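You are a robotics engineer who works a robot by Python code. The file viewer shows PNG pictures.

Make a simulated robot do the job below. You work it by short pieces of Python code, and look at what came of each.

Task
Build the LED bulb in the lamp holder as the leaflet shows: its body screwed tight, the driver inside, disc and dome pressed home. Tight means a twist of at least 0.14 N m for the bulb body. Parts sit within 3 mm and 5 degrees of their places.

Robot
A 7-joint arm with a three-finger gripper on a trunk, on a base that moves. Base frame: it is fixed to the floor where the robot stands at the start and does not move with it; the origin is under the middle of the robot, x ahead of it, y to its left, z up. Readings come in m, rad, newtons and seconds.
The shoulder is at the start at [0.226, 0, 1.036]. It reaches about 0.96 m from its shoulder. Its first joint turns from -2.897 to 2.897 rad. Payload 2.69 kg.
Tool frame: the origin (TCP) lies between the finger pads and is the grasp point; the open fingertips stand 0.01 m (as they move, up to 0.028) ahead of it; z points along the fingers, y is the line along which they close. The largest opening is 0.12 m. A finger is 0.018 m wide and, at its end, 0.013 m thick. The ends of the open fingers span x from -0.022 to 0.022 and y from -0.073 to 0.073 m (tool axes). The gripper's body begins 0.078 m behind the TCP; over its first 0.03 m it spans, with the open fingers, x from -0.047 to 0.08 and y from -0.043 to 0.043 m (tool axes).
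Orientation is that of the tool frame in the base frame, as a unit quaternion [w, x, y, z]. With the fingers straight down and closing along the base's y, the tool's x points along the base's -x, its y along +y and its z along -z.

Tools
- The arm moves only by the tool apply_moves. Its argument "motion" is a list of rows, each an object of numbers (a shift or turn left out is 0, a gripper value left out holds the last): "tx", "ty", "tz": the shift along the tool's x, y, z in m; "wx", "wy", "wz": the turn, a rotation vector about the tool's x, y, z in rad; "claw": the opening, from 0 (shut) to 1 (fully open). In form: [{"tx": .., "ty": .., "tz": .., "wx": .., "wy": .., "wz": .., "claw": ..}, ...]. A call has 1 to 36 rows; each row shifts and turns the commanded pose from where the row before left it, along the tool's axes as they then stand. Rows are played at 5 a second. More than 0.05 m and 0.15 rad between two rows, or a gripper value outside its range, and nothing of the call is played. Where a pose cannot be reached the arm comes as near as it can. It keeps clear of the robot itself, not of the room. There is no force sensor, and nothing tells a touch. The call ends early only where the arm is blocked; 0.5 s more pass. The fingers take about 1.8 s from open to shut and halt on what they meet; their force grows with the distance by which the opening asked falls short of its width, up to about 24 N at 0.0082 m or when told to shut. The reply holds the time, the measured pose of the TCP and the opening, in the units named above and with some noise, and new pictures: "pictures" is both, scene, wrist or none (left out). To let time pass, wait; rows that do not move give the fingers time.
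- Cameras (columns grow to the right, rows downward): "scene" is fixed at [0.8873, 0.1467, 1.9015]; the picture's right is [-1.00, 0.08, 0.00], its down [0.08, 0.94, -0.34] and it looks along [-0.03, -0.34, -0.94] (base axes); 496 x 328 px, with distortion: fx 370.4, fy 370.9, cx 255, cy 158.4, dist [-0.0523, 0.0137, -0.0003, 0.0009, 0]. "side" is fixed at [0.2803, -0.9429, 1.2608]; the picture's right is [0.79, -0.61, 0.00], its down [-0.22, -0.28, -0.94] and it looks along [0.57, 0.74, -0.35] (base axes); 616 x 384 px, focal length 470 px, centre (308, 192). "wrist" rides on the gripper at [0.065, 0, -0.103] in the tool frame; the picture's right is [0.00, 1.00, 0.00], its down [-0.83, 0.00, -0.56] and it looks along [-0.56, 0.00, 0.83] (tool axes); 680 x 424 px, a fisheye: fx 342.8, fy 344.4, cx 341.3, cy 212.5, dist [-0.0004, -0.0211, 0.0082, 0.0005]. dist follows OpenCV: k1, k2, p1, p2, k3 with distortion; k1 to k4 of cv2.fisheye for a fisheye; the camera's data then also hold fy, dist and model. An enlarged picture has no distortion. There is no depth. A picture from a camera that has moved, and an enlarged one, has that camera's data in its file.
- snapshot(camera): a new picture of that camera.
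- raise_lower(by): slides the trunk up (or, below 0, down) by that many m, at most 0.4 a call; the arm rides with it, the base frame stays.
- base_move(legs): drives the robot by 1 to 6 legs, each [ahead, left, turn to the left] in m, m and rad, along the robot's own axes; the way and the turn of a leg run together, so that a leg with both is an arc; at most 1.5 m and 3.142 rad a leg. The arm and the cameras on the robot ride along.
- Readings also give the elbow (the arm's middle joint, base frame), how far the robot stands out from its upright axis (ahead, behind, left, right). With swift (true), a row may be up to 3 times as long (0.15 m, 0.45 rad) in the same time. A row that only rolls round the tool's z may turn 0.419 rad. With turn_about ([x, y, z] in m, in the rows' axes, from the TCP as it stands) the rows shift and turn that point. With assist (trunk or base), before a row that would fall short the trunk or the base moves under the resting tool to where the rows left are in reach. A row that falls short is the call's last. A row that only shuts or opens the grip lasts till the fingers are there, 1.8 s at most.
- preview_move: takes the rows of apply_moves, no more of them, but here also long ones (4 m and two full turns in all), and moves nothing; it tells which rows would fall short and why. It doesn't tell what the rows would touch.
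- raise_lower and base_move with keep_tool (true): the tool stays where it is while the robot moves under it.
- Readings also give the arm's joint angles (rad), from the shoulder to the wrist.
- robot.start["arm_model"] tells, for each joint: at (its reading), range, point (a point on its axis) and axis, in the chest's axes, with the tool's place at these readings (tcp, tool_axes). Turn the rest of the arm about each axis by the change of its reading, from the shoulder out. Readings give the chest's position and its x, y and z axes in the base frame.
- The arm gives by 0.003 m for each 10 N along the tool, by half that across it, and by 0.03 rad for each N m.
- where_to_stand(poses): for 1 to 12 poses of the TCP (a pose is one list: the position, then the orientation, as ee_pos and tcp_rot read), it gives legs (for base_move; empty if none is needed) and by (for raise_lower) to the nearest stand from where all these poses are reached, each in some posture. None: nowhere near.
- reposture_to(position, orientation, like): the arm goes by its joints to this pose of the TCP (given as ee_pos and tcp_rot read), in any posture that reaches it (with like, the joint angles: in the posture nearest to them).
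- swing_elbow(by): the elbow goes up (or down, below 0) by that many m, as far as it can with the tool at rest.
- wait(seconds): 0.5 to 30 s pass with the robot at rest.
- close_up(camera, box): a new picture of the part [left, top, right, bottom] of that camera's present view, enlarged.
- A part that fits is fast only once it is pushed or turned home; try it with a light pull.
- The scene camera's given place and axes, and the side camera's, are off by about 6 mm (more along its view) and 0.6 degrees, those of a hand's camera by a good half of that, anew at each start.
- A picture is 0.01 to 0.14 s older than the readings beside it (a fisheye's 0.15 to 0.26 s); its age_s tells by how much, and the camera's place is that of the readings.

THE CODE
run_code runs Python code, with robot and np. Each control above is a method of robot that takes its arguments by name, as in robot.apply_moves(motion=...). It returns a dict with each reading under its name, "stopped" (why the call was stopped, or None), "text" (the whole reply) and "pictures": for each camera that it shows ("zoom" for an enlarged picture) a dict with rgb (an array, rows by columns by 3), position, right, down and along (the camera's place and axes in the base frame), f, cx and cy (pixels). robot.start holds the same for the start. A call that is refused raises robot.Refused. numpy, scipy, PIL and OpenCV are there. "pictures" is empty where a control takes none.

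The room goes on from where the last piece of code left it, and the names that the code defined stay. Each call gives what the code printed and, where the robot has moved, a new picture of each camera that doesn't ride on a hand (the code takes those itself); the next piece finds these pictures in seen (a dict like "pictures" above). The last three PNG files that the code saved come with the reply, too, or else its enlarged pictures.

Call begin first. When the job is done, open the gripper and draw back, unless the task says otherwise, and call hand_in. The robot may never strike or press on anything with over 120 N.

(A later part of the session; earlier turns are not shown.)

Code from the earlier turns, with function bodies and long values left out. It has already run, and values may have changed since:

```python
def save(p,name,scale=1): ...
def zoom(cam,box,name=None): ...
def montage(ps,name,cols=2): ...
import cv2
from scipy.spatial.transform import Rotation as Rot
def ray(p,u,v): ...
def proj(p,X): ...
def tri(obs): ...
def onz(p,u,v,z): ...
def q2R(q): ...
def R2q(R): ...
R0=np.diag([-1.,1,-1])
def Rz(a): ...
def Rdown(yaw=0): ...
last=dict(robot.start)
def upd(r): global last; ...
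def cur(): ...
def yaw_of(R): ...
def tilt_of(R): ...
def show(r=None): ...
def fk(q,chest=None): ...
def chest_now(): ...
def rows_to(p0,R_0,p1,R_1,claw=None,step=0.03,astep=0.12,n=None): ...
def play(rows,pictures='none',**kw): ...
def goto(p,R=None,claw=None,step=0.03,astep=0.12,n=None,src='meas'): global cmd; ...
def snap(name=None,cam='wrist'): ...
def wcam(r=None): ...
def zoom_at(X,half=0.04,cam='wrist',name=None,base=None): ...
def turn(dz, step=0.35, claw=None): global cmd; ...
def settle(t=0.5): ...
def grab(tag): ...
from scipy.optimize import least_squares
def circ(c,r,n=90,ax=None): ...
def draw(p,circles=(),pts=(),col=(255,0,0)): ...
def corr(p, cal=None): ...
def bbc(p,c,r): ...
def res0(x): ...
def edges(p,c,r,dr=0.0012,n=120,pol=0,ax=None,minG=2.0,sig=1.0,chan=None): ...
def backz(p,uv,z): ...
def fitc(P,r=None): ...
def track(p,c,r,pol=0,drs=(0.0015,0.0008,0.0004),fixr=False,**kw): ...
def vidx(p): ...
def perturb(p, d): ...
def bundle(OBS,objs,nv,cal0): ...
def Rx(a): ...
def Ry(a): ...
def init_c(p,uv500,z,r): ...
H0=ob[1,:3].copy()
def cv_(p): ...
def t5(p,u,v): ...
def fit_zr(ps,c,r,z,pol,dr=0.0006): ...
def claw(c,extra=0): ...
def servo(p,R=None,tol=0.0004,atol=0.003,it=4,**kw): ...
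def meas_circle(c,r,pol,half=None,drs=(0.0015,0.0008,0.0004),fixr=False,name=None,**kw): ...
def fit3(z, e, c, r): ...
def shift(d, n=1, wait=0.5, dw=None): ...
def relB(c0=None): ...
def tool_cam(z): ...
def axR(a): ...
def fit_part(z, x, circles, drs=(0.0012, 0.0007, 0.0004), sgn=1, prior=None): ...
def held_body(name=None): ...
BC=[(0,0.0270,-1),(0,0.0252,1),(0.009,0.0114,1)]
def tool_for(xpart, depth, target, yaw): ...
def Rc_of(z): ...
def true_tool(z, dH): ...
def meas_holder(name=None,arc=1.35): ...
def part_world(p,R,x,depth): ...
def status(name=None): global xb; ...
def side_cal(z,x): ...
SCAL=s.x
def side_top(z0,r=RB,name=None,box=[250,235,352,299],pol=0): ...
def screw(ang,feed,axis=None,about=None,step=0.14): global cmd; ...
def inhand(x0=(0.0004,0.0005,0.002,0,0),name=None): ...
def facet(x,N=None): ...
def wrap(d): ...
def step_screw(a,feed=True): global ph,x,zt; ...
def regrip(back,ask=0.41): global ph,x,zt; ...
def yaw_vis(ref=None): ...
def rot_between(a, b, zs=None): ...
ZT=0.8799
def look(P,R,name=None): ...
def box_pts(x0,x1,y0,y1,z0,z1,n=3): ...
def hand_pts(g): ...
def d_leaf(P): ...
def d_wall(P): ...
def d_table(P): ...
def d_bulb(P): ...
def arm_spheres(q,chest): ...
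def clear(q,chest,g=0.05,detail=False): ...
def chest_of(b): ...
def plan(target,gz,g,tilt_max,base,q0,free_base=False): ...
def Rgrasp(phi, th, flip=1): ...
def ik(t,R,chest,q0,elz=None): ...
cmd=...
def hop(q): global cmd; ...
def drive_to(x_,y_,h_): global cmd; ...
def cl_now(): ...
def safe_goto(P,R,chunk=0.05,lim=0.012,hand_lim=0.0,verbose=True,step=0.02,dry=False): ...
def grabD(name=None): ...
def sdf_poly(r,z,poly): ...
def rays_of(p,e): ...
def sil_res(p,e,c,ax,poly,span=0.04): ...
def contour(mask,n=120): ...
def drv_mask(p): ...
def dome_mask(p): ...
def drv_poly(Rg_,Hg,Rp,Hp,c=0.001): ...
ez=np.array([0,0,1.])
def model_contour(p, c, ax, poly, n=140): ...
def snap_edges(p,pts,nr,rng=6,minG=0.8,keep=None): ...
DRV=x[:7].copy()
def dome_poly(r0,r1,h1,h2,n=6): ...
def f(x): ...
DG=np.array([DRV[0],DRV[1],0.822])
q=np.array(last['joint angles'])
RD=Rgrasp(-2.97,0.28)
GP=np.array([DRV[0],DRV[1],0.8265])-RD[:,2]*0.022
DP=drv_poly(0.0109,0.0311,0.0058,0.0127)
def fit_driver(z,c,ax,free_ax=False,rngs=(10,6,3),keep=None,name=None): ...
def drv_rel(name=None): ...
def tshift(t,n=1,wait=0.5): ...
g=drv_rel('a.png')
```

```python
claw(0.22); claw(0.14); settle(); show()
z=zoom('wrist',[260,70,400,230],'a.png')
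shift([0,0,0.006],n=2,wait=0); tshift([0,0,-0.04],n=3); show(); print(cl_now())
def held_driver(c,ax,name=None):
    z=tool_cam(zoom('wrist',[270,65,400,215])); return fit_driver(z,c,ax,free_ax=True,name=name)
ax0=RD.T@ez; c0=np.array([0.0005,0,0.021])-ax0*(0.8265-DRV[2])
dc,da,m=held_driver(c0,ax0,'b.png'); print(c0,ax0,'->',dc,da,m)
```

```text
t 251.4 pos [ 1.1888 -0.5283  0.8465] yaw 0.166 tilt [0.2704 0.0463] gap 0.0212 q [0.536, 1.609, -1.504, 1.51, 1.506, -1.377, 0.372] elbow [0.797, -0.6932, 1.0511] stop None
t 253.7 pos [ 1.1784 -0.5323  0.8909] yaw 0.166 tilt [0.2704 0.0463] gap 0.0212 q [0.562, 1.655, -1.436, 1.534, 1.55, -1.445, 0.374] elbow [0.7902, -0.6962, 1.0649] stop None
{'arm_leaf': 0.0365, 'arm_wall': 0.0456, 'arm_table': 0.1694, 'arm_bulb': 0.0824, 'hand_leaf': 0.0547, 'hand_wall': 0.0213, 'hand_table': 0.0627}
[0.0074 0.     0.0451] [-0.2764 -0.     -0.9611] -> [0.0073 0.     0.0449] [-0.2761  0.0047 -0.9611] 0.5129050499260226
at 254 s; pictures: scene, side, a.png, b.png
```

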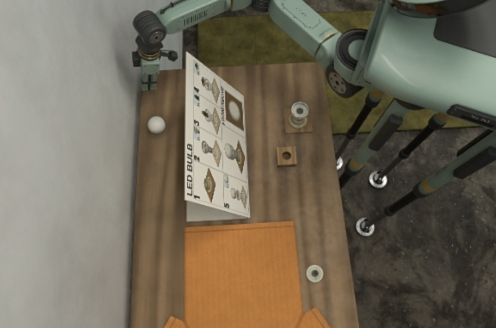

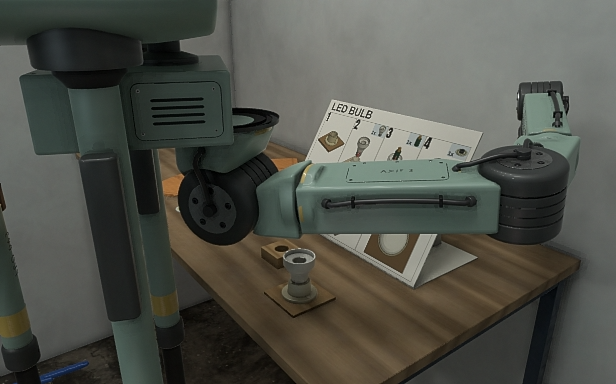

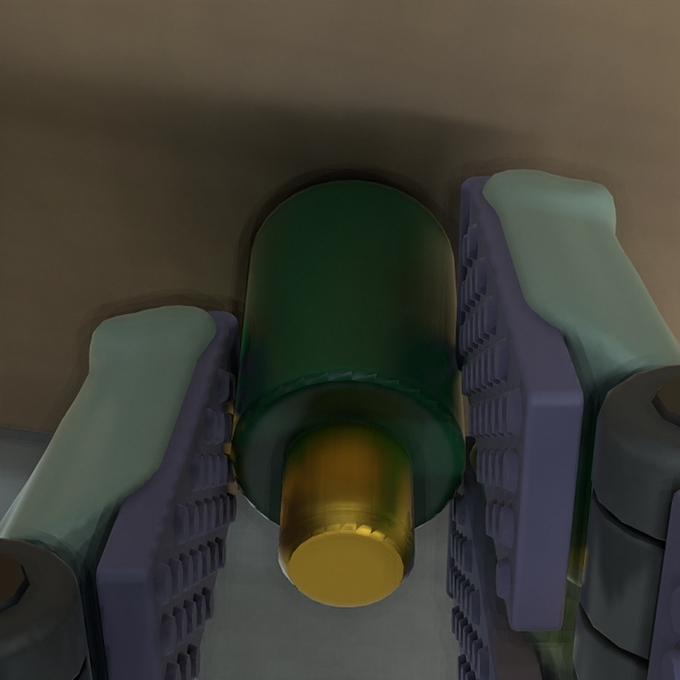

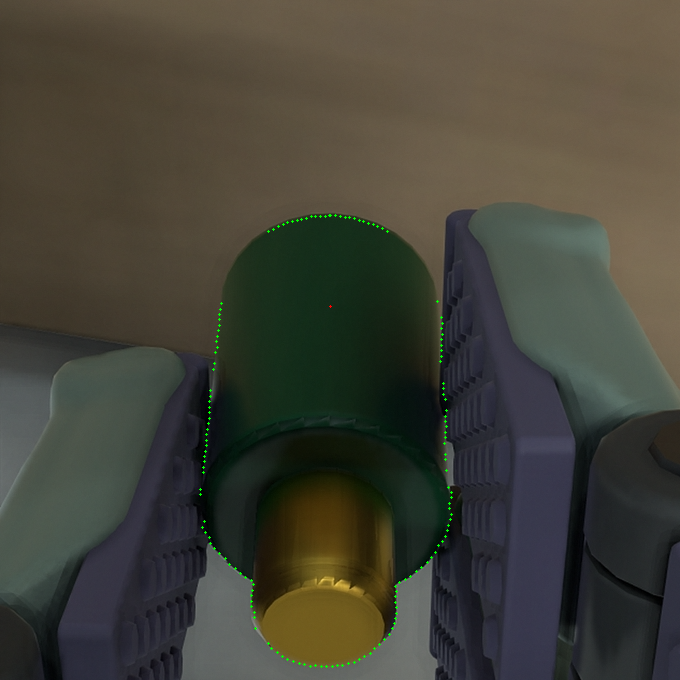

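```python
ok=safe_goto([1.13,-0.60,0.95],RD)
if ok: ok=safe_goto([0.95,-0.64,1.0],Rgrasp(-3.3,0.28))
if ok:
    drive_to(0.08,-0.30,last['robot x, y, heading'][2])
    drive_to(0.07,-0.15,0.0)
    print(held_driver(dc,da,'b.png'))
```

```text
t 256.5 pos [ 1.1286 -0.6026  0.9525] yaw 0.166 tilt [0.2723 0.0465] gap 0.0212 q [0.747, 1.716, -1.347, 1.592, 1.653, -1.518, 0.264] elbow [0.7329, -0.7302, 1.0979] stop None
    {'arm_leaf': 0.0776, 'arm_wall': 0.0935, 'arm_table': 0.1742, 'arm_bulb': 0.092, 'hand_leaf': 0.077, 'hand_wall': 0.0693, 'hand_table': 0.1233}
t 261.2 pos [ 0.9495 -0.641   0.9986] yaw -0.160 tilt [ 0.2706 -0.0455] gap 0.0212 q [1.22, 1.759, -1.148, 2.066, 1.78, -1.618, 0.628] elbow [0.5694, -0.7623, 1.1203] stop None
    {'arm_leaf': 0.1495, 'arm_wall': 0.2701, 'arm_table': 0.1763, 'arm_bulb': 0.0925, 'hand_leaf': 0.1167, 'hand_wall': 0.2472, 'hand_table': 0.1721}
None [0.0858, -0.2991, -0.448] [0.694, 0.306, 0.306, 0.386]
t 263.9 pos [ 0.6674 -0.6272  0.9998] yaw -0.160 tilt [ 0.2744 -0.0458] gap 0.0212 q [1.222, 1.758, -1.147, 2.07, 1.777, -1.614, 0.628] elbow [0.2831, -0.7494, 1.1169] stop None
None [0.0668, -0.1491, 0.003] [0.694, 0.306, 0.306, 0.385]
t 267.4 pos [ 0.7363 -0.1927  1.0009] yaw 0.286 tilt [0.2693 0.0747] gap 0.0212 q [1.22, 1.758, -1.147, 2.07, 1.777, -1.614, 0.63] elbow [0.4427, -0.4679, 1.1185] stop None
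(array([0.0072, 0.    , 0.0445]), array([-0.2646,  0.0041, -0.9643]), np.float64(0.634972095370466))
at 267 s; pictures: scene, side, b.png
```

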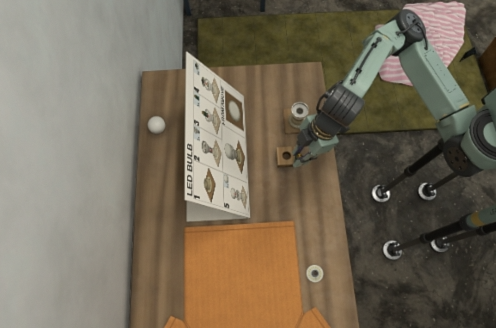

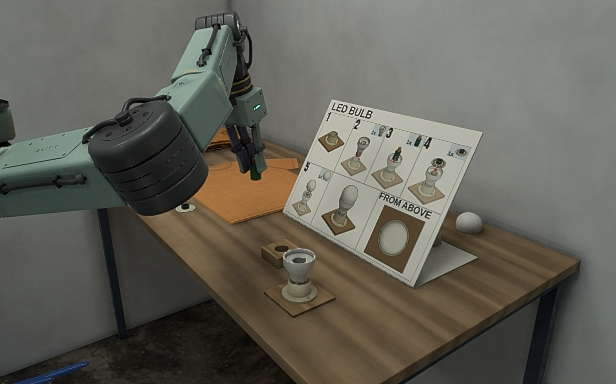

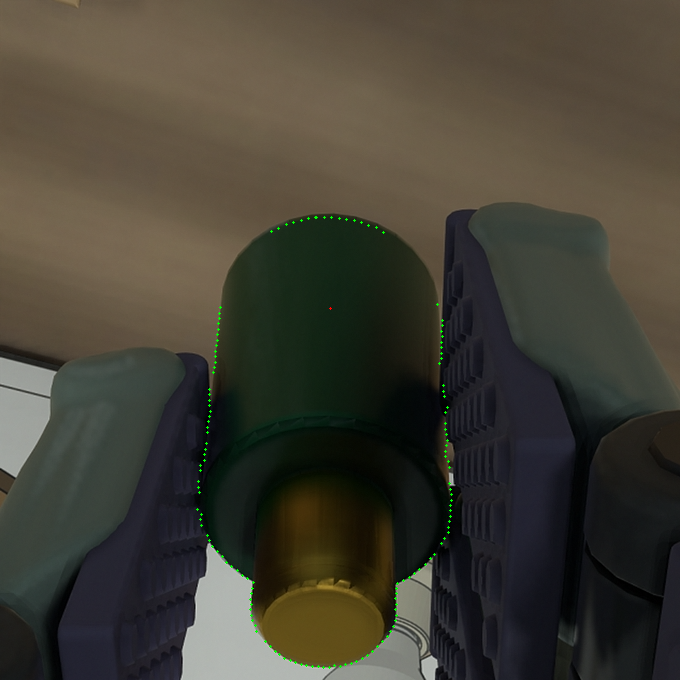

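```python
def align(a,b):
    v=np.cross(a,b); s_=np.linalg.norm(v); return Rot.from_rotvec(v/s_*np.arctan2(s_,a@b)).as_matrix() if s_>1e-9 else np.eye(3)
RI=Rgrasp(-3.8,0.28); RI=align(RI@da,ez)@RI
HB=np.array([H0[0],H0[1],ZT])
P=HB+[0,0,0.012]-RI@dc
goto(P+[0,0,0.04],RI); settle(); goto(P,RI); settle(); show()
def body_in_tool(name=None,circles=BC,half=0.034):
    b=corr(snap()); z=corr(zoom_at(HB,half,base=b)); d=np.zeros(3)
    for dr in (0.0025,0.0012,0.0006,0.0004):
        E=[edges(z,HB+d-[0,0,dd],r,min(dr,0.0009) if k else dr,pol=pol,n=180,minG=2) for k,(dd,r,pol) in enumerate(circles)]
        if dr>0.002: E=E[:1]
        s=least_squares(lambda d:np.r_[np.concatenate([np.linalg.norm(backz(z,e,HB[2]+d[2]-dd)[:,:2]-HB[:2]-d[:2],axis=1)-r for e,(dd,r,pol) in zip(E,circles)]),d*0.02],d,loss='cauchy',f_scale=0.00005 if dr<0.002 else 0.0002,x_scale=0.001); d=s.x
    ee=np.concatenate(E); ee=ee[np.abs(s.fun[:len(ee)])<0.00015]
    if name: save(draw(z,[],ee),name)
    p,R=true_tool(z,d); return p,R,d,len(ee)
def drv_status(name=None):
    p,R,d,n=body_in_tool(name); e=p+R@dc-HB
    print('read',np.array(last['ee_pos']),'cmdz %.4f'%cmd[0][2],'vis',p,'n',n,'| bottom-rim',e*1000,'axis',(R@da)[:2]); return e
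e=drv_status('a.png'); sb=zoom('side',[262,222,338,280],'b.png')
```

```text
t 271.9 pos [ 0.6962 -0.384   0.9411] yaw -0.658 tilt [ 0.2199 -0.1651] gap 0.0212 q [1.576, 1.735, -1.299, 2.089, 1.588, -1.618, 1.192] elbow [0.3269, -0.5058, 1.101] stop None
read [ 0.6962 -0.384   0.9411] cmdz 0.9371 vis [ 0.6977 -0.3848  0.9389] n 314 | bottom-rim [ 0.3569 -0.7819 13.8658] axis [0.0003 0.0001]
at 272 s; pictures: scene, side, a.png, b.png
```

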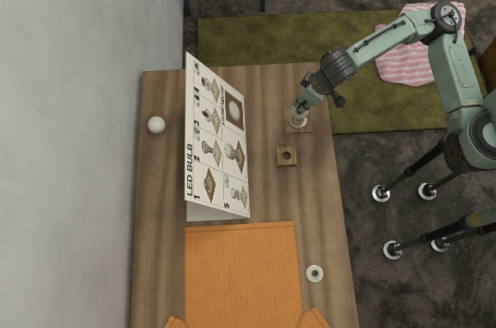

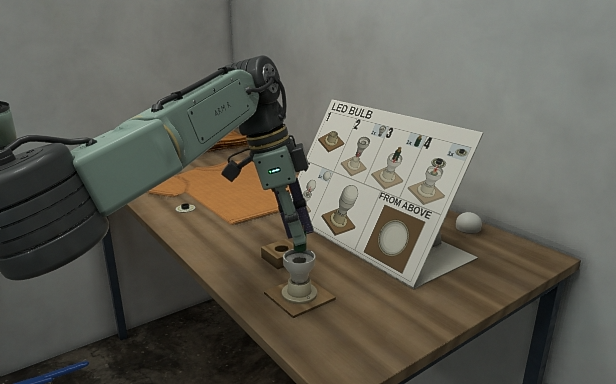

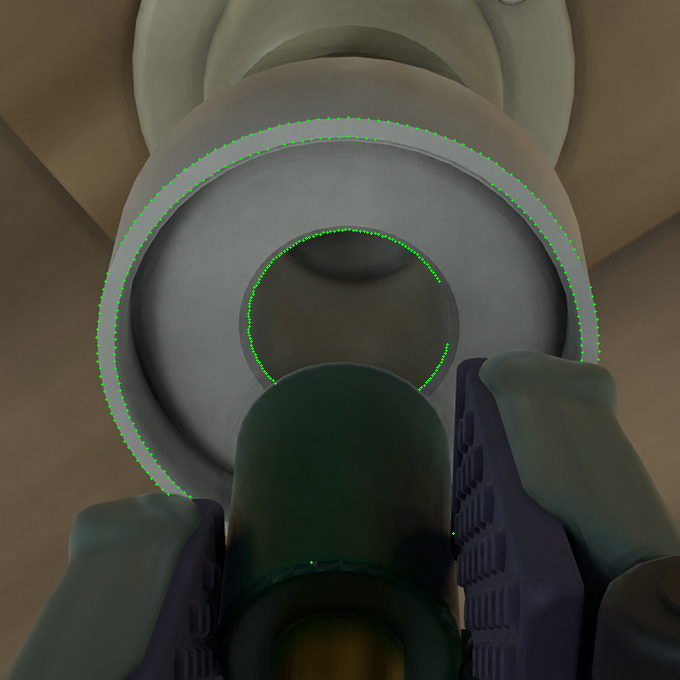

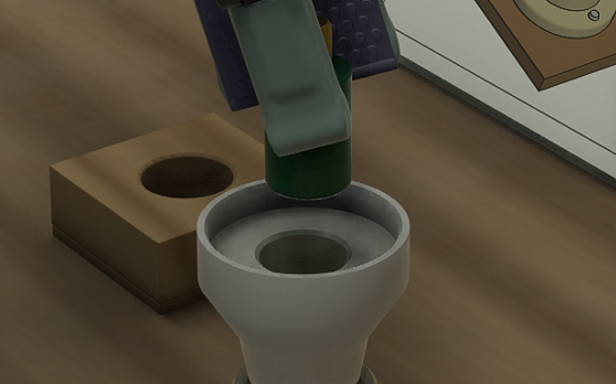

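```python
BIAS=np.array([0.79,-0.61,0])*0.00025
e=e+BIAS; shift([-e[0],-e[1],-0.010],n=3); e=drv_status()+BIAS
shift([-e[0]*0.7,-e[1]*0.7,-0.004-e[2]],n=3); e=drv_status('a.png')+BIAS
sb=zoom('side',[262,222,338,280],'b.png')
```

```text
read [ 0.6961 -0.3845  0.9285] cmdz 0.9271 vis [ 0.6968 -0.3841  0.9286] n 191 | bottom-rim [-0.5108 -0.1435  3.5379] axis [0.0002 0.0003]
read [ 0.6965 -0.382   0.9205] cmdz 0.9195 vis [ 0.6969 -0.3841  0.9198] n 148 | bottom-rim [-0.3943 -0.0837 -5.291 ] axis [ 0.0006 -0.001 ]
at 275 s; pictures: scene, side, a.png, b.png
```

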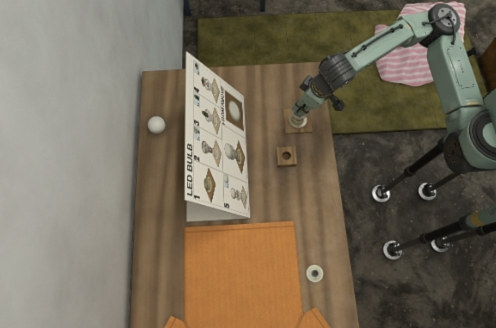

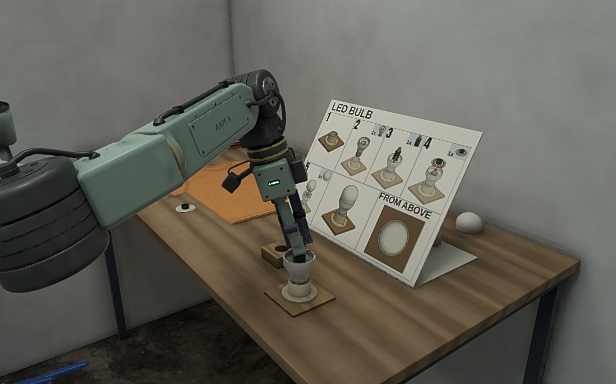

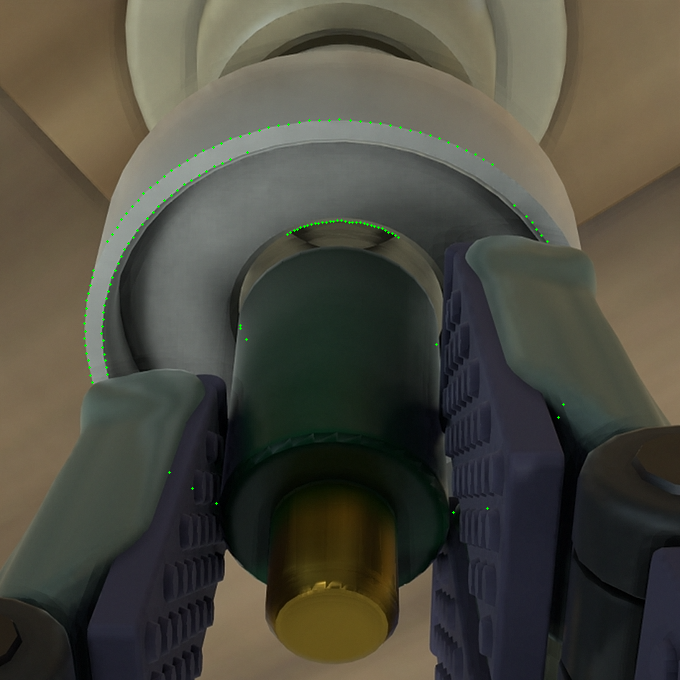

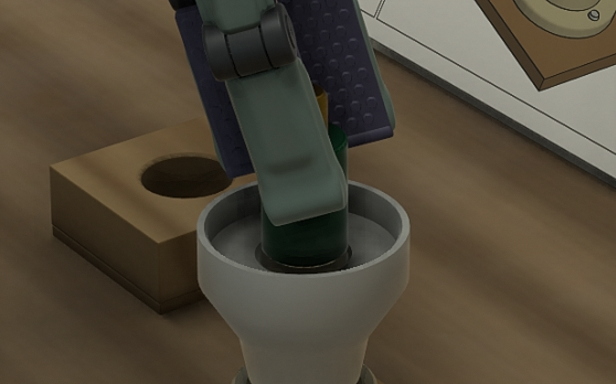

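```python
shift([0,0,-0.003],n=2); e=drv_status()
shift([0,0,-0.0113-e[2]],n=2); e=drv_status(); print(held_driver(dc,da))
z1=zoom('wrist',[235,65,425,255])
claw(0.21); settle(); z2=zoom('wrist',[235,65,425,255]); show()
montage([z1,z2],'a.png'); sb=zoom('side',[262,222,338,280],'b.png')
```

```text
read [ 0.6956 -0.3831  0.9174] cmdz 0.9165 vis [ 0.6971 -0.3839  0.9169] n 141 | bottom-rim [-0.285   0.1137 -8.1658] axis [0.0021 0.0006]
read [ 0.6964 -0.3831  0.9153] cmdz 0.9134 vis [ 0.697  -0.3837  0.9146] n 143 | bottom-rim [ -0.373    0.2998 -10.431 ] axis [0.0014 0.0005]
(array([ 0.0013, -0.0003,  0.0402]), array([-0.0396,  0.041 , -0.9984]), np.float64(1.0395860795863885))
t 278.3 pos [ 0.6964 -0.3831  0.9153] yaw -0.656 tilt [ 0.2213 -0.1674] gap 0.0249 q [1.58, 1.7, -1.344, 2.117, 1.539, -1.595, 1.208] elbow [0.3255, -0.5073, 1.0881] stop None
at 278 s; pictures: scene, side, a.png, b.png
```

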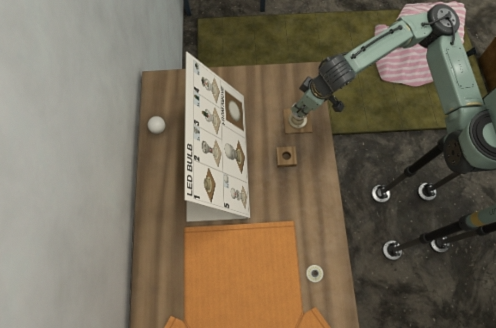

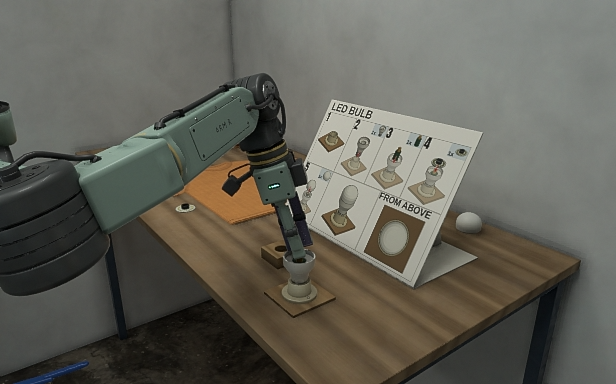

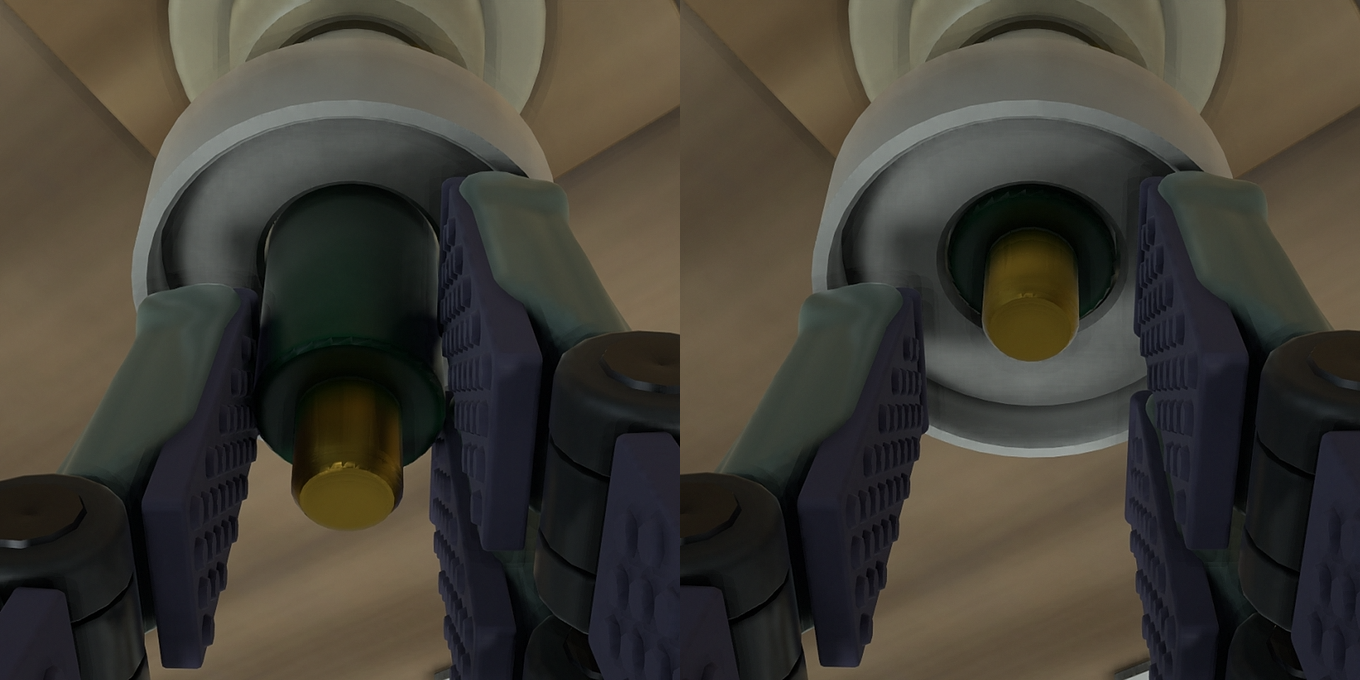

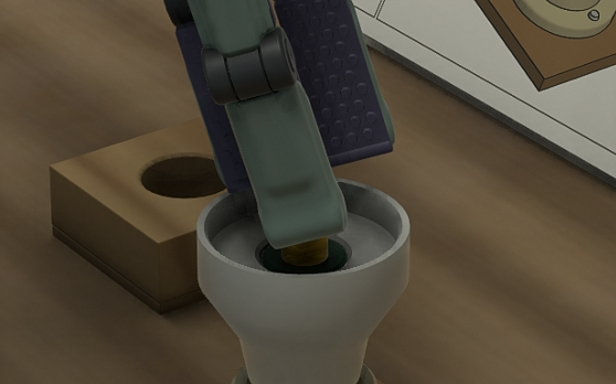

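```python
shift([0,0,0.03],n=2); claw(0.5)
goto([H0[0]-0.0,H0[1],0.935],Rdown(-0.6)); settle(); show()
def snap_body():
    p,R,d,n=body_in_tool(); z=corr(zoom_at(HB+[0,0,-0.003],0.032,base=corr(snap()))); z['position']=z['position']-d; return z
za=snap_body(); save(draw(za,[([H0[0],H0[1],ZT-0.008],0.0109),([H0[0],H0[1],ZT-0.008+0.0127],0.0048)]),'a.png')
zs=side_cal(zoom('side',[262,232,338,280]),SCAL); save(draw(zs,[(HB,0.027),([H0[0],H0[1],ZT-0.008],0.0109),([H0[0],H0[1],ZT-0.008+0.0127],0.0048)]),'b.png',1.5)
```

```text
t 282.0 pos [ 0.7018 -0.3856  0.9352] yaw -0.605 tilt [-0.0001  0.0063] gap 0.0599 q [1.468, 1.717, -1.337, 1.852, 1.784, -1.749, 1.028] elbow [0.3671, -0.4999, 1.0976] stop None
at 282 s; pictures: scene, side, a.png, b.png
```

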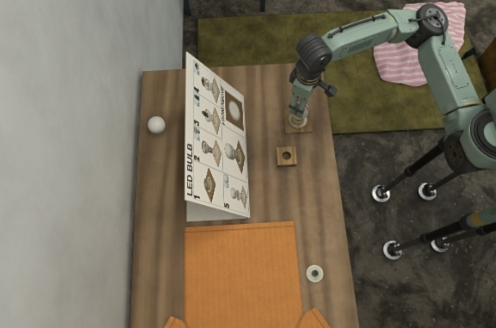

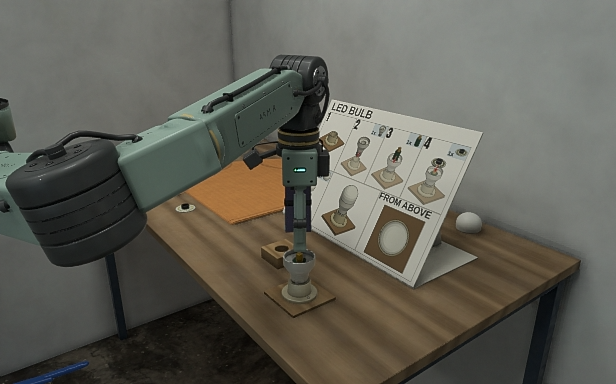

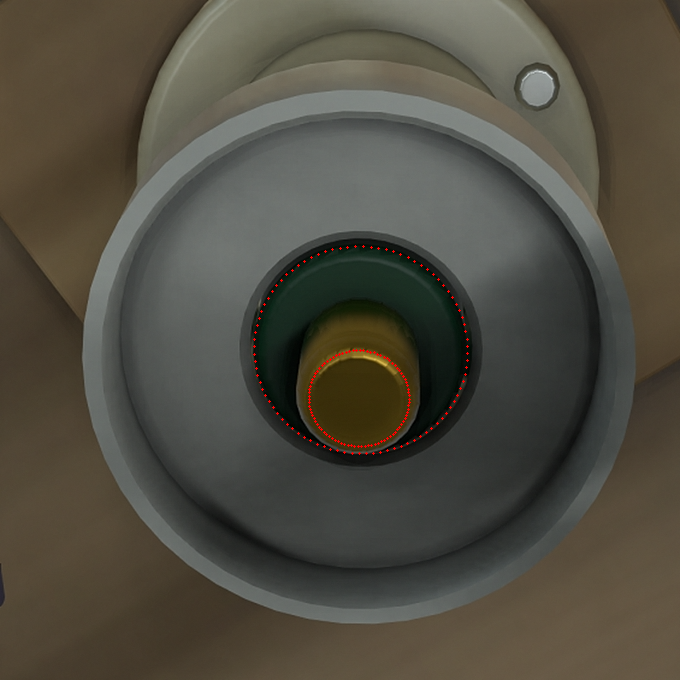

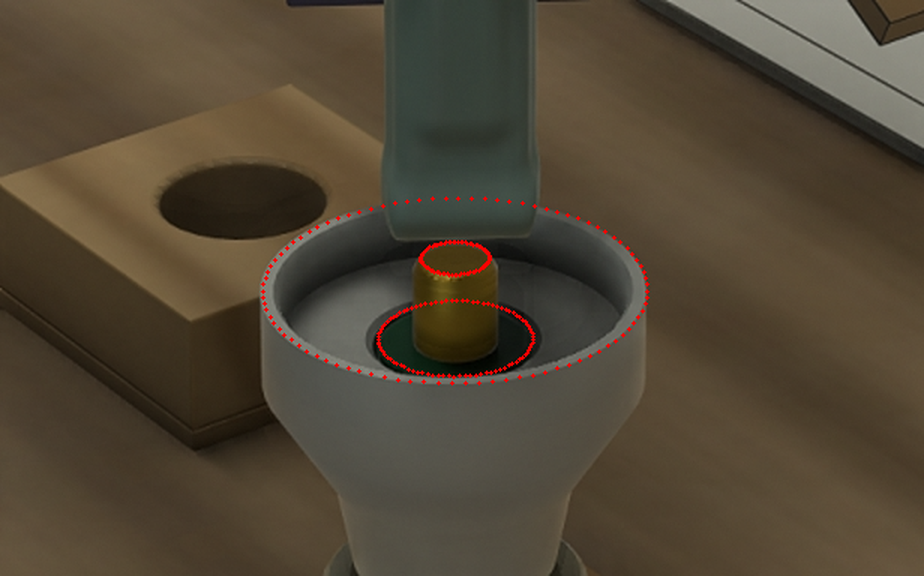

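```python
K0=np.array([0.7114,0.1046,0.8115])
goto([0.70,-0.36,0.97],R0); goto([K0[0],K0[1],0.95],R0); claw(0.45); servo([K0[0],K0[1],0.88],R0,it=1)
VK=[]
def grabK():
    b=corr(snap()); z=corr(zoom_at(K0-[0,0,0.006],0.032,base=b)); VK.append(z); return z
grabK()
goto([K0[0]-0.03,K0[1],0.87],Ry(-0.55)@R0); settle(); show(); grabK()
goto([K0[0],K0[1],0.88],R0); turn(1.5); settle(); show(); grabK(); turn(-1.5); settle()
montage([cv2.resize(z['rgb'],(640,640)) for z in VK],'a.png',3)
```

```text
t 289.5 pos [0.7135 0.1038 0.8799] yaw 0.002 tilt [ 0.    -0.004] gap 0.0536 q [0.382, 1.808, -1.552, 1.817, 1.806, -1.538, 1.433] elbow [0.6281, -0.2492, 1.1196] stop None
t 291.4 pos [0.6812 0.1054 0.8717] yaw -0.002 tilt [ 0.5269 -0.0005] gap 0.0536 q [0.37, 1.887, -1.613, 2.265, 1.264, -1.525, 1.941] elbow [0.6257, -0.2398, 1.1482] stop None
t 294.7 pos [0.7114 0.1046 0.879 ] yaw -1.499 tilt [-0.0027 -0.0029] gap 0.0536 q [0.382, 1.845, -1.583, 1.824, 1.836, -1.494, 2.93] elbow [0.6254, -0.2476, 1.1355] stop None
at 297 s; pictures: scene, side, a.png
```

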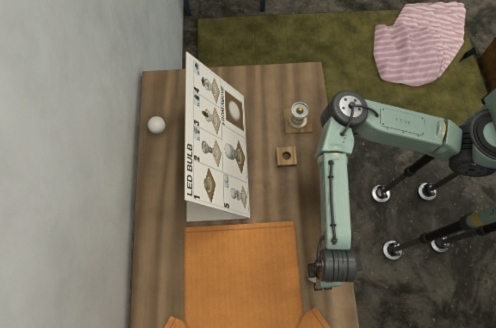

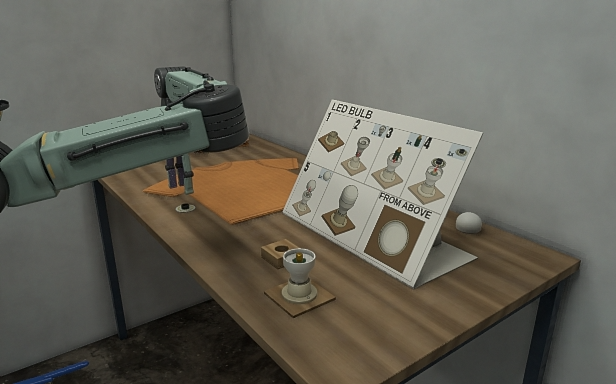

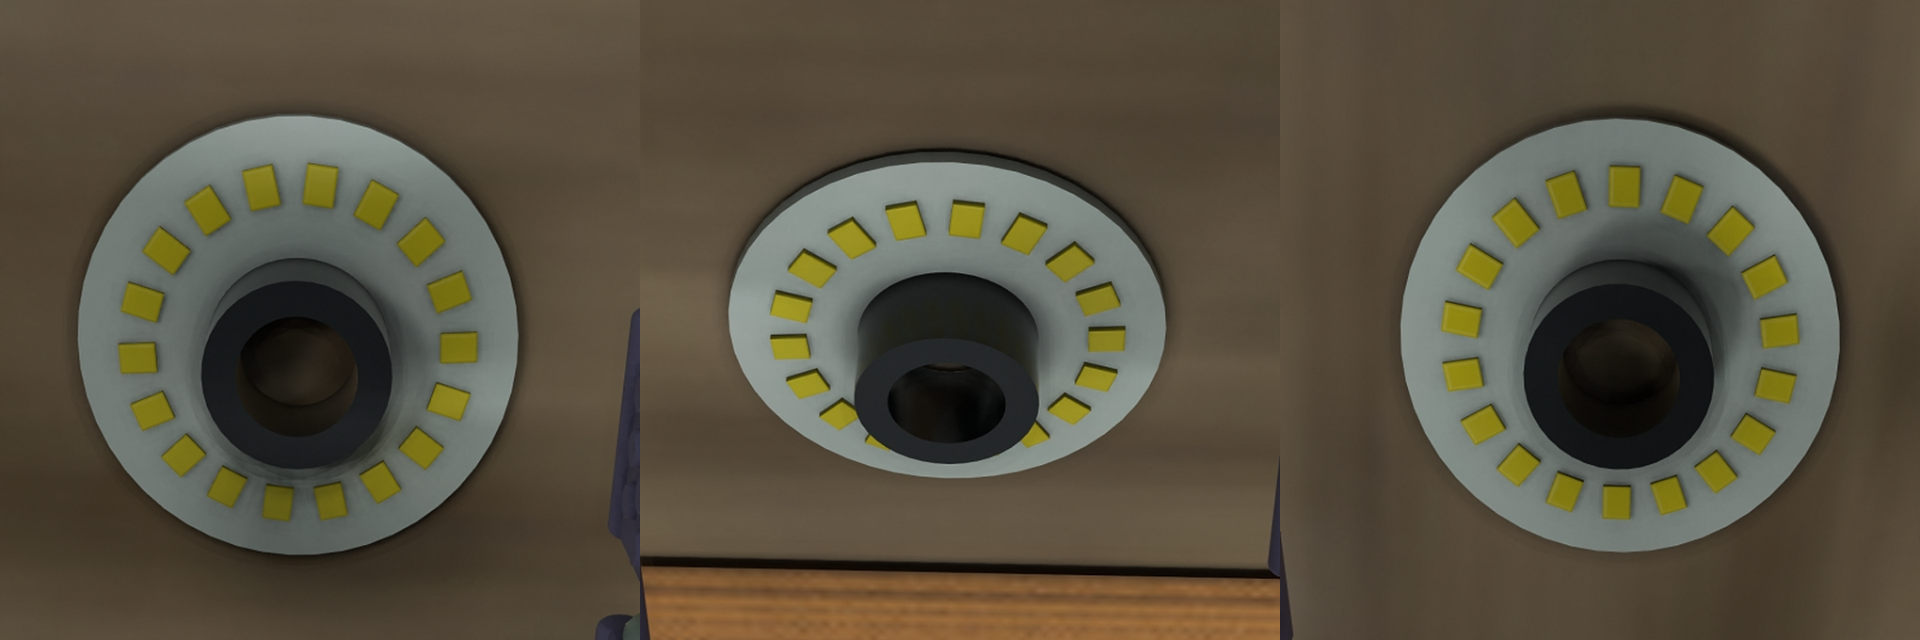

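```python
k=680/640
A_=tri([(VK[0],298*k,335*k),(VK[1],307*k,320*k),(VK[2],340*k,335*k)]); Bq=tri([(VK[0],297*k,374*k),(VK[1],307*k,401*k),(VK[2],339*k,376*k)]); print(A_,Bq)
x=np.r_[A_[0][:2],0.8005,Bq[0][2],0.0243,0.0099,0.0062,np.zeros(9)]
for i,(z,uv) in enumerate(zip(VK,[(297,374),(307,401),(339,376)])): x[7+3*i:10+3*i]=onz(z,uv[0]*k,uv[1]*k,Bq[0][2])-np.r_[x[:2],Bq[0][2]]
for dr in (0.001,0.0006,0.0004):
    E=[[edges(z,np.r_[x[:2],x[zi]]+x[7+3*i:10+3*i],x[ri],dr,pol=pol,minG=1.0) for zi,ri,pol in ((2,4,-1),(3,5,0),(3,6,0))] for i,z in enumerate(VK)]
    def f(x):
        o=[]
        for i,z in enumerate(VK):
            d=x[7+3*i:10+3*i]
            for e,(zi,ri) in zip(E[i],((2,4),(3,5),(3,6))): o.append((np.linalg.norm(backz(z,e,x[zi]+d[2])[:,:2]-x[:2]-d[:2],axis=1)-x[ri])/0.0001)
        return np.r_[np.concatenate(o),x[7:]/0.0007]
    s=least_squares(f,x,loss='cauchy',x_scale=0.001); x=s.x; print(x,np.median(abs(s.fun)))
DISC=x[:7].copy()
montage([cv2.resize(draw(z,[],np.concatenate(E[i])),(640,640)) for i,z in enumerate(VK)],'a.png',3)
```

```text
(array([0.7131, 0.1028, 0.7994]), [0.001, 0.0006, 0.0009]) (array([0.7134, 0.1028, 0.8111]), [0.0007, 0.0004, 0.0004])
[ 0.7125  0.1031  0.8059  0.8147  0.0234  0.0097  0.0062 -0.0002 -0.001
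 -0.     -0.0023  0.     -0.0002  0.0008  0.0011  0.0002] 0.1588995173759742
[ 0.713   0.103   0.8038  0.8128  0.0237  0.0099  0.0063  0.0001 -0.0009
 -0.0002 -0.0009  0.      0.0002  0.0003  0.0004  0.    ] 0.1550913865325503
[ 0.7131  0.1029  0.8035  0.8125  0.0238  0.0099  0.0063  0.0001 -0.0009
 -0.0003 -0.0007  0.0001  0.0003  0.0002  0.0004 -0.    ] 0.1668162396951771
at 297 s; pictures: a.png
```

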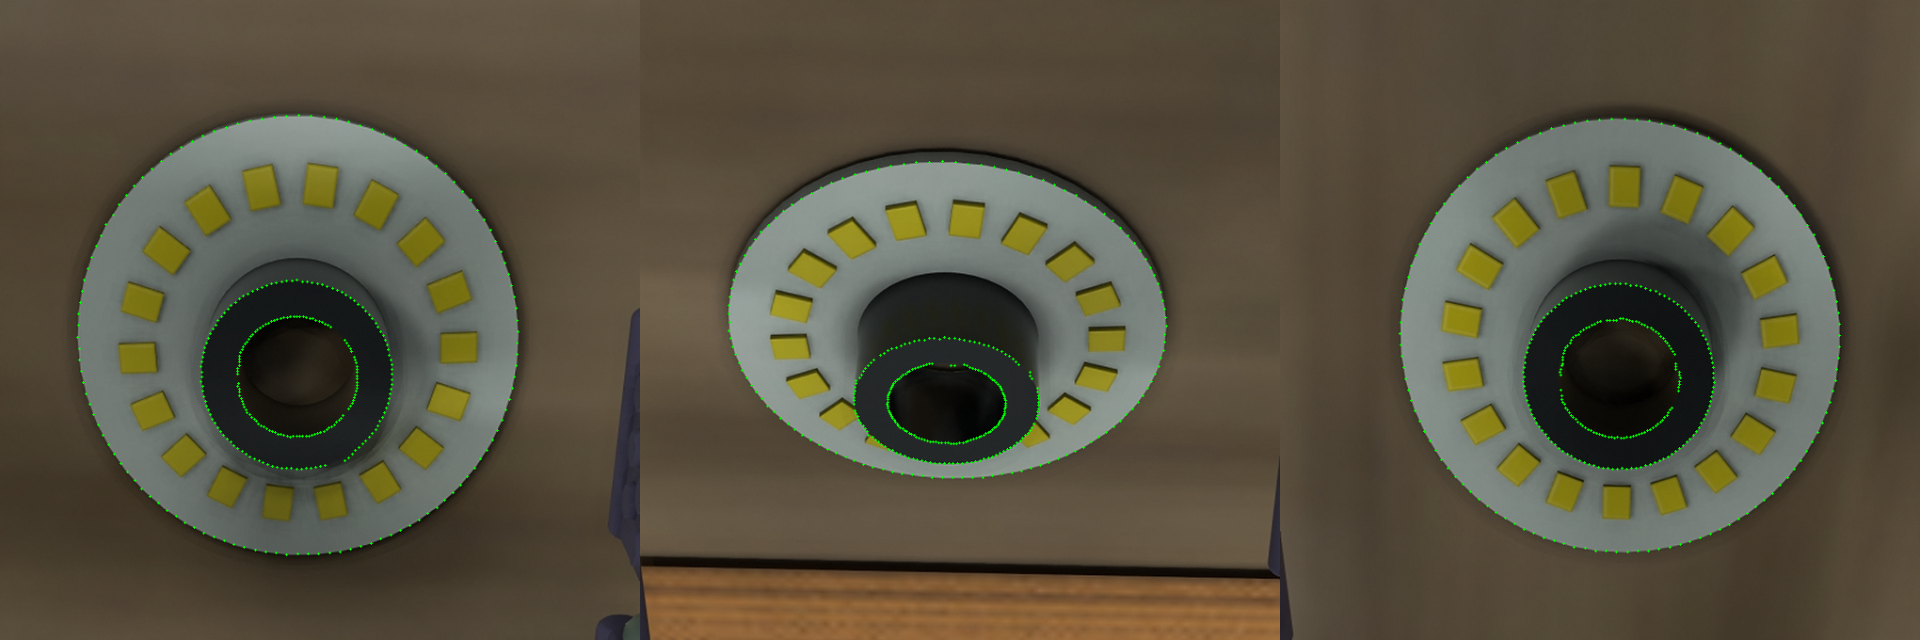

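```python
K0=np.array([DISC[0],DISC[1],0.811])
KC=[(0.009,0.0240,-1),(0,0.0100,0),(0,0.00636,0)]   # depth below hub top, radius, polarity
def disc_in_tool(x0,name=None,free=False,coarse=True):
    z=zoom_at(cur()[0]+cur()[1]@(np.array(x0[:3])+[0,0,0.006]),0.031,base=corr(snap())); z=tool_cam(z)
    x=np.array(x0,float)
    if coarse: x,m,e=fit_part(z,x,KC[:1],drs=(0.003,0.002,0.001),prior=1)
    x,m,e=fit_part(z,x,KC,drs=(0.0008,0.0005,0.0003),prior=None if free else 0.05)
    if name: save(draw(z,[],e),name)
    return x
claw(0.30)
goto([K0[0],K0[1],0.855],R0); settle(); p,R=cur(); xk=disc_in_tool(np.r_[R.T@(K0-p),0,0]); print(xk)
tshift([xk[0]*0.8,xk[1]*0.8,xk[2]-0.028],n=3); xk=disc_in_tool([0,0,0.028,0,0]); print(xk)
tshift([xk[0]*0.7,xk[1]*0.7,xk[2]-0.022],n=2); xk=disc_in_tool([0,0,0.022,0,0],'a.png'); print(xk); show()
zoom('side',[150,175,226,225],'b.png');
```

```text
[0.0016 0.0011 0.0432 0.0006 0.0017]
[0.0001 0.     0.0281 0.0002 0.0013]
[ 0.0012 -0.0009  0.023   0.0003  0.0013]
t 301.1 pos [0.7134 0.106  0.835 ] yaw 0.000 tilt [ 0.    -0.002] gap 0.0355 q [0.379, 1.691, -1.573, 1.841, 1.686, -1.536, 1.463] elbow [0.6384, -0.2506, 1.0768] stop None
at 301 s; pictures: scene, side, a.png, b.png
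```

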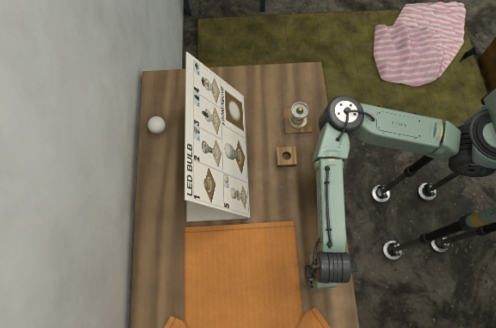

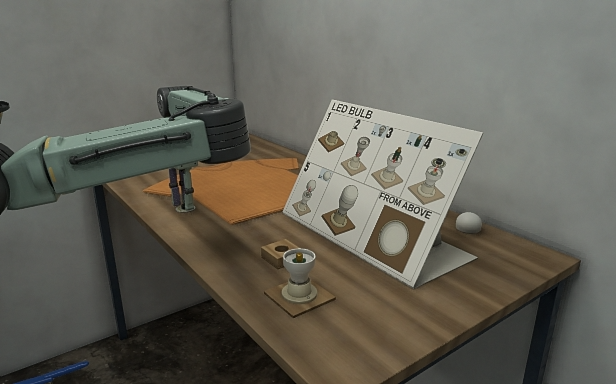

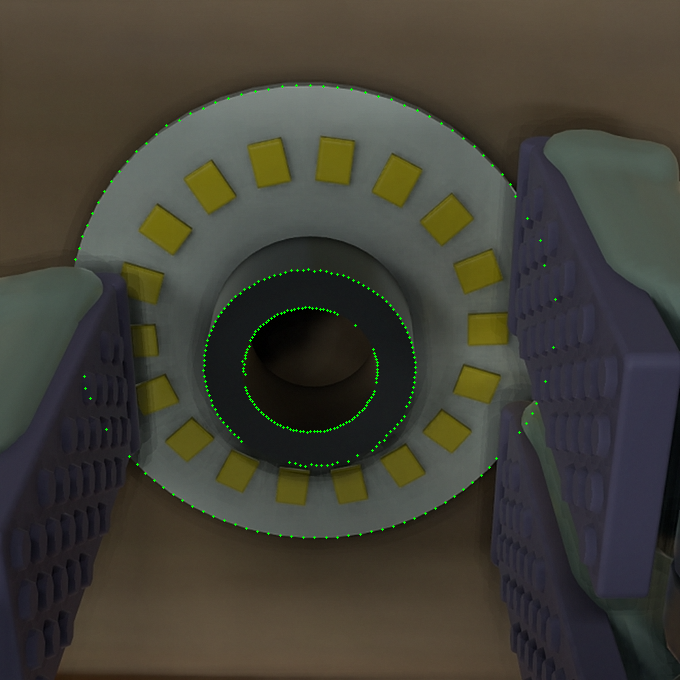

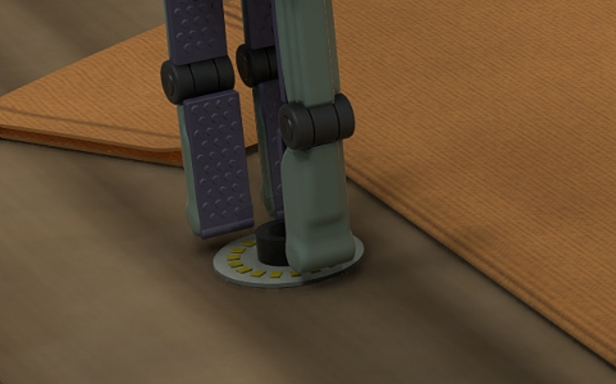

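```python
tshift([0.0006,-0.0004,0.002],n=1); xk=disc_in_tool([0.0005,0,0.021,0,0]); print(xk)
claw(0.20); claw(0.11); settle(); show(); xk=disc_in_tool(xk,free=True); print(xk)
shift([0,0,0.01],n=2,wait=0); shift([0,0,0.05],n=2); show(); xk=disc_in_tool(xk,'a.png',free=True); print(xk)
zoom('side',[150,160,226,225],'b.png');
```

```text
[0.0001 0.     0.021  0.0008 0.0018]
t 304.0 pos [0.7111 0.1036 0.8324] yaw 0.000 tilt [ 0.    -0.002] gap 0.0184 q [0.382, 1.689, -1.576, 1.847, 1.682, -1.534, 1.464] elbow [0.6367, -0.2502, 1.0775] stop None
[ 0.0001  0.0002  0.0209 -0.0065  0.0019]
t 306.2 pos [0.7112 0.1036 0.8917] yaw 0.000 tilt [ 0.    -0.002] gap 0.0184 q [0.38, 1.754, -1.482, 1.819, 1.77, -1.611, 1.454] elbow [0.6341, -0.2477, 1.1043] stop None
[ 0.0004  0.0002  0.0203 -0.0124  0.0074]
at 306 s; pictures: scene, side, a.png, b.png
```

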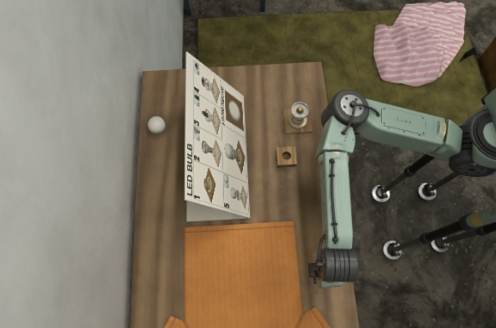

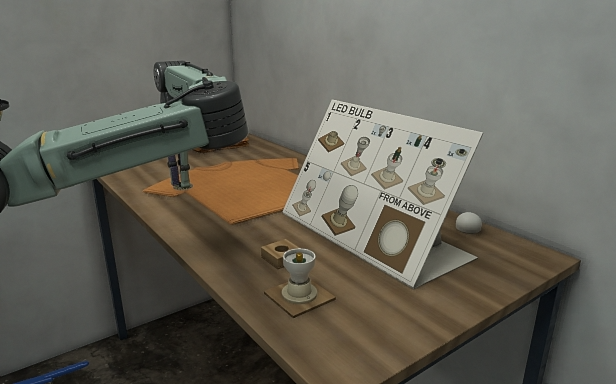

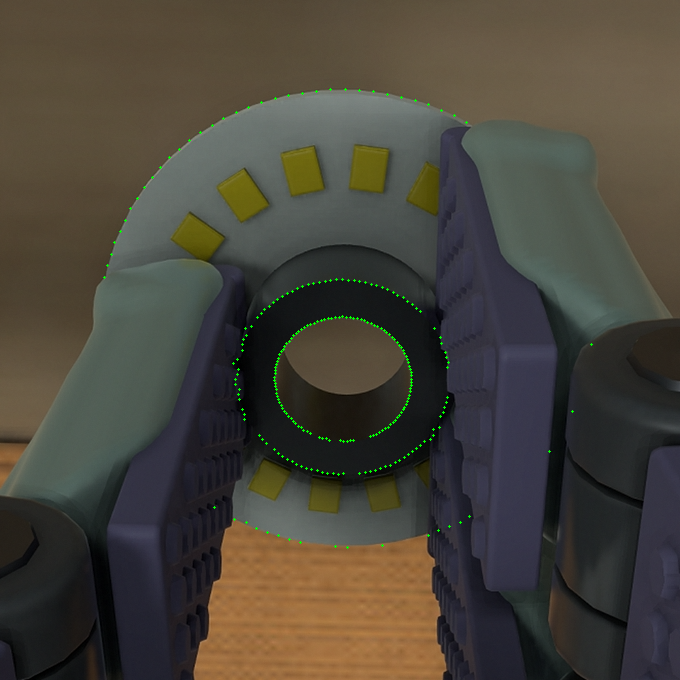

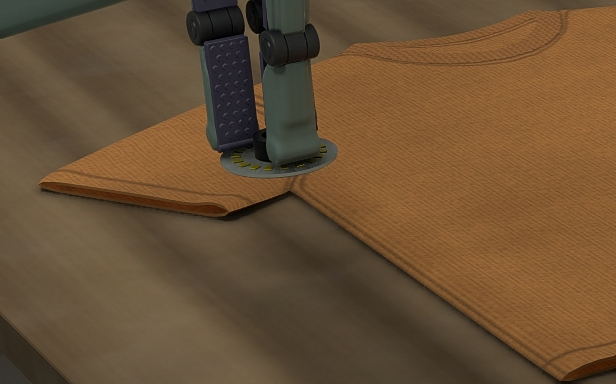

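```python
RK=Rdown(-0.66)
goto([0.71,0.10,0.96],R0); goto([H0[0],H0[1],0.96],RK); settle()
xk=disc_in_tool([0.0002,0.0002,0.0208,-0.008,0.003],free=True); print(xk)
goto([H0[0],H0[1],0.935],RK); settle()
def disc_status(name=None,circles=BC[:2]):
    global xk
    p,R,d,n=body_in_tool(name,circles=circles); xk=disc_in_tool(xk,free=True,coarse=False); b,ax=part_world(p,R,xk,0.011); e=b-HB
    print('read',np.array(last['ee_pos']),'cmdz %.4f'%cmd[0][2],'vis',p,'n',n,'| bottom-rim',e*1000,'axis',ax[:2],'in hand',xk[:3]*1000); return e
e=disc_status('a.png'); sb=zoom('side',[262,222,338,280],'b.png')
```

```text
[ 0.0002  0.0002  0.0208 -0.0095  0.0026]
read [ 0.7016 -0.3874  0.9337] cmdz 0.9350 vis [ 0.7027 -0.3881  0.9321] n 149 | bottom-rim [ 0.845  -0.4045 20.9585] axis [-0.0001  0.0184] in hand [ 0.46    0.18   20.2471]
at 313 s; pictures: scene, side, a.png, b.png
```

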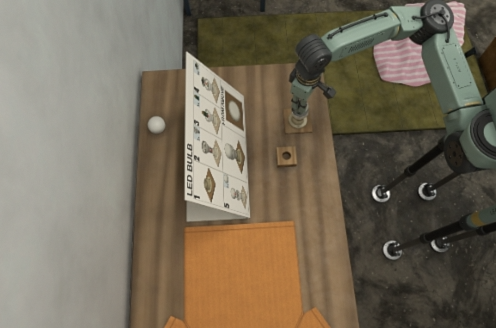

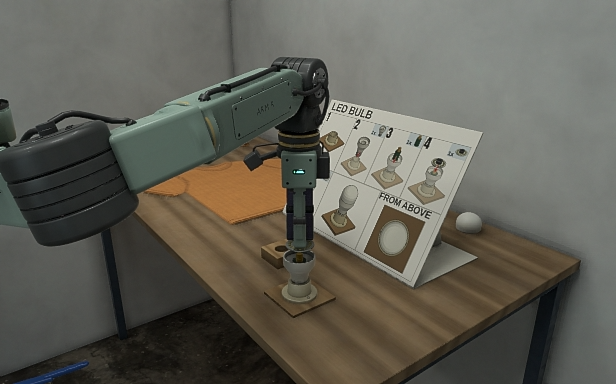

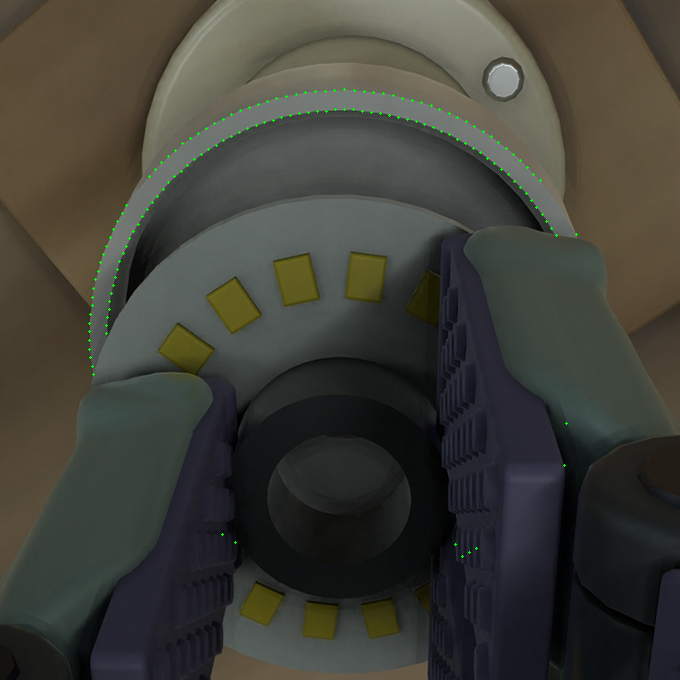

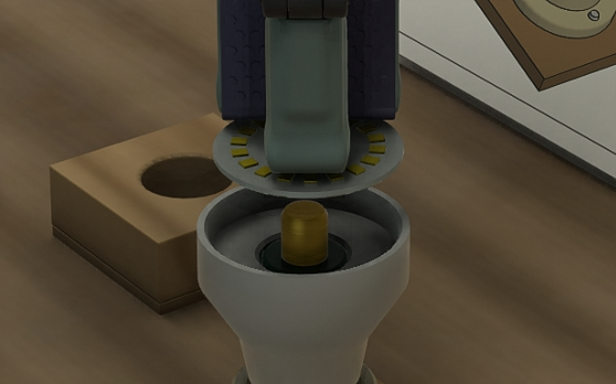

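```python
e=e+BIAS; shift([-e[0],-e[1]+0.00037,-0.009],n=3,dw=[-0.012,0,0]); cmd[1]=Rx(-0.012)@cmd[1]; e=disc_status()+BIAS
shift([-e[0]*0.7,-e[1]*0.7,0.0072-e[2]],n=2); e=disc_status('a.png')+BIAS
sb=zoom('side',[262,222,338,280],'b.png')
```

```text
read [ 0.7016 -0.3862  0.9253] cmdz 0.9260 vis [ 0.7019 -0.3869  0.9255] n 134 | bottom-rim [ 0.1481  0.3769 14.045 ] axis [0.003  0.0025] in hand [ 0.3631  0.1495 20.5075]
read [ 0.7006 -0.3857  0.9186] cmdz 0.9192 vis [ 0.702  -0.3872  0.9182] n 138 | bottom-rim [ 0.2803 -0.0392  6.599 ] axis [ 0.0029 -0.0001] in hand [ 0.2787  0.1722 20.6499]
at 315 s; pictures: scene, side, a.png, b.png
```

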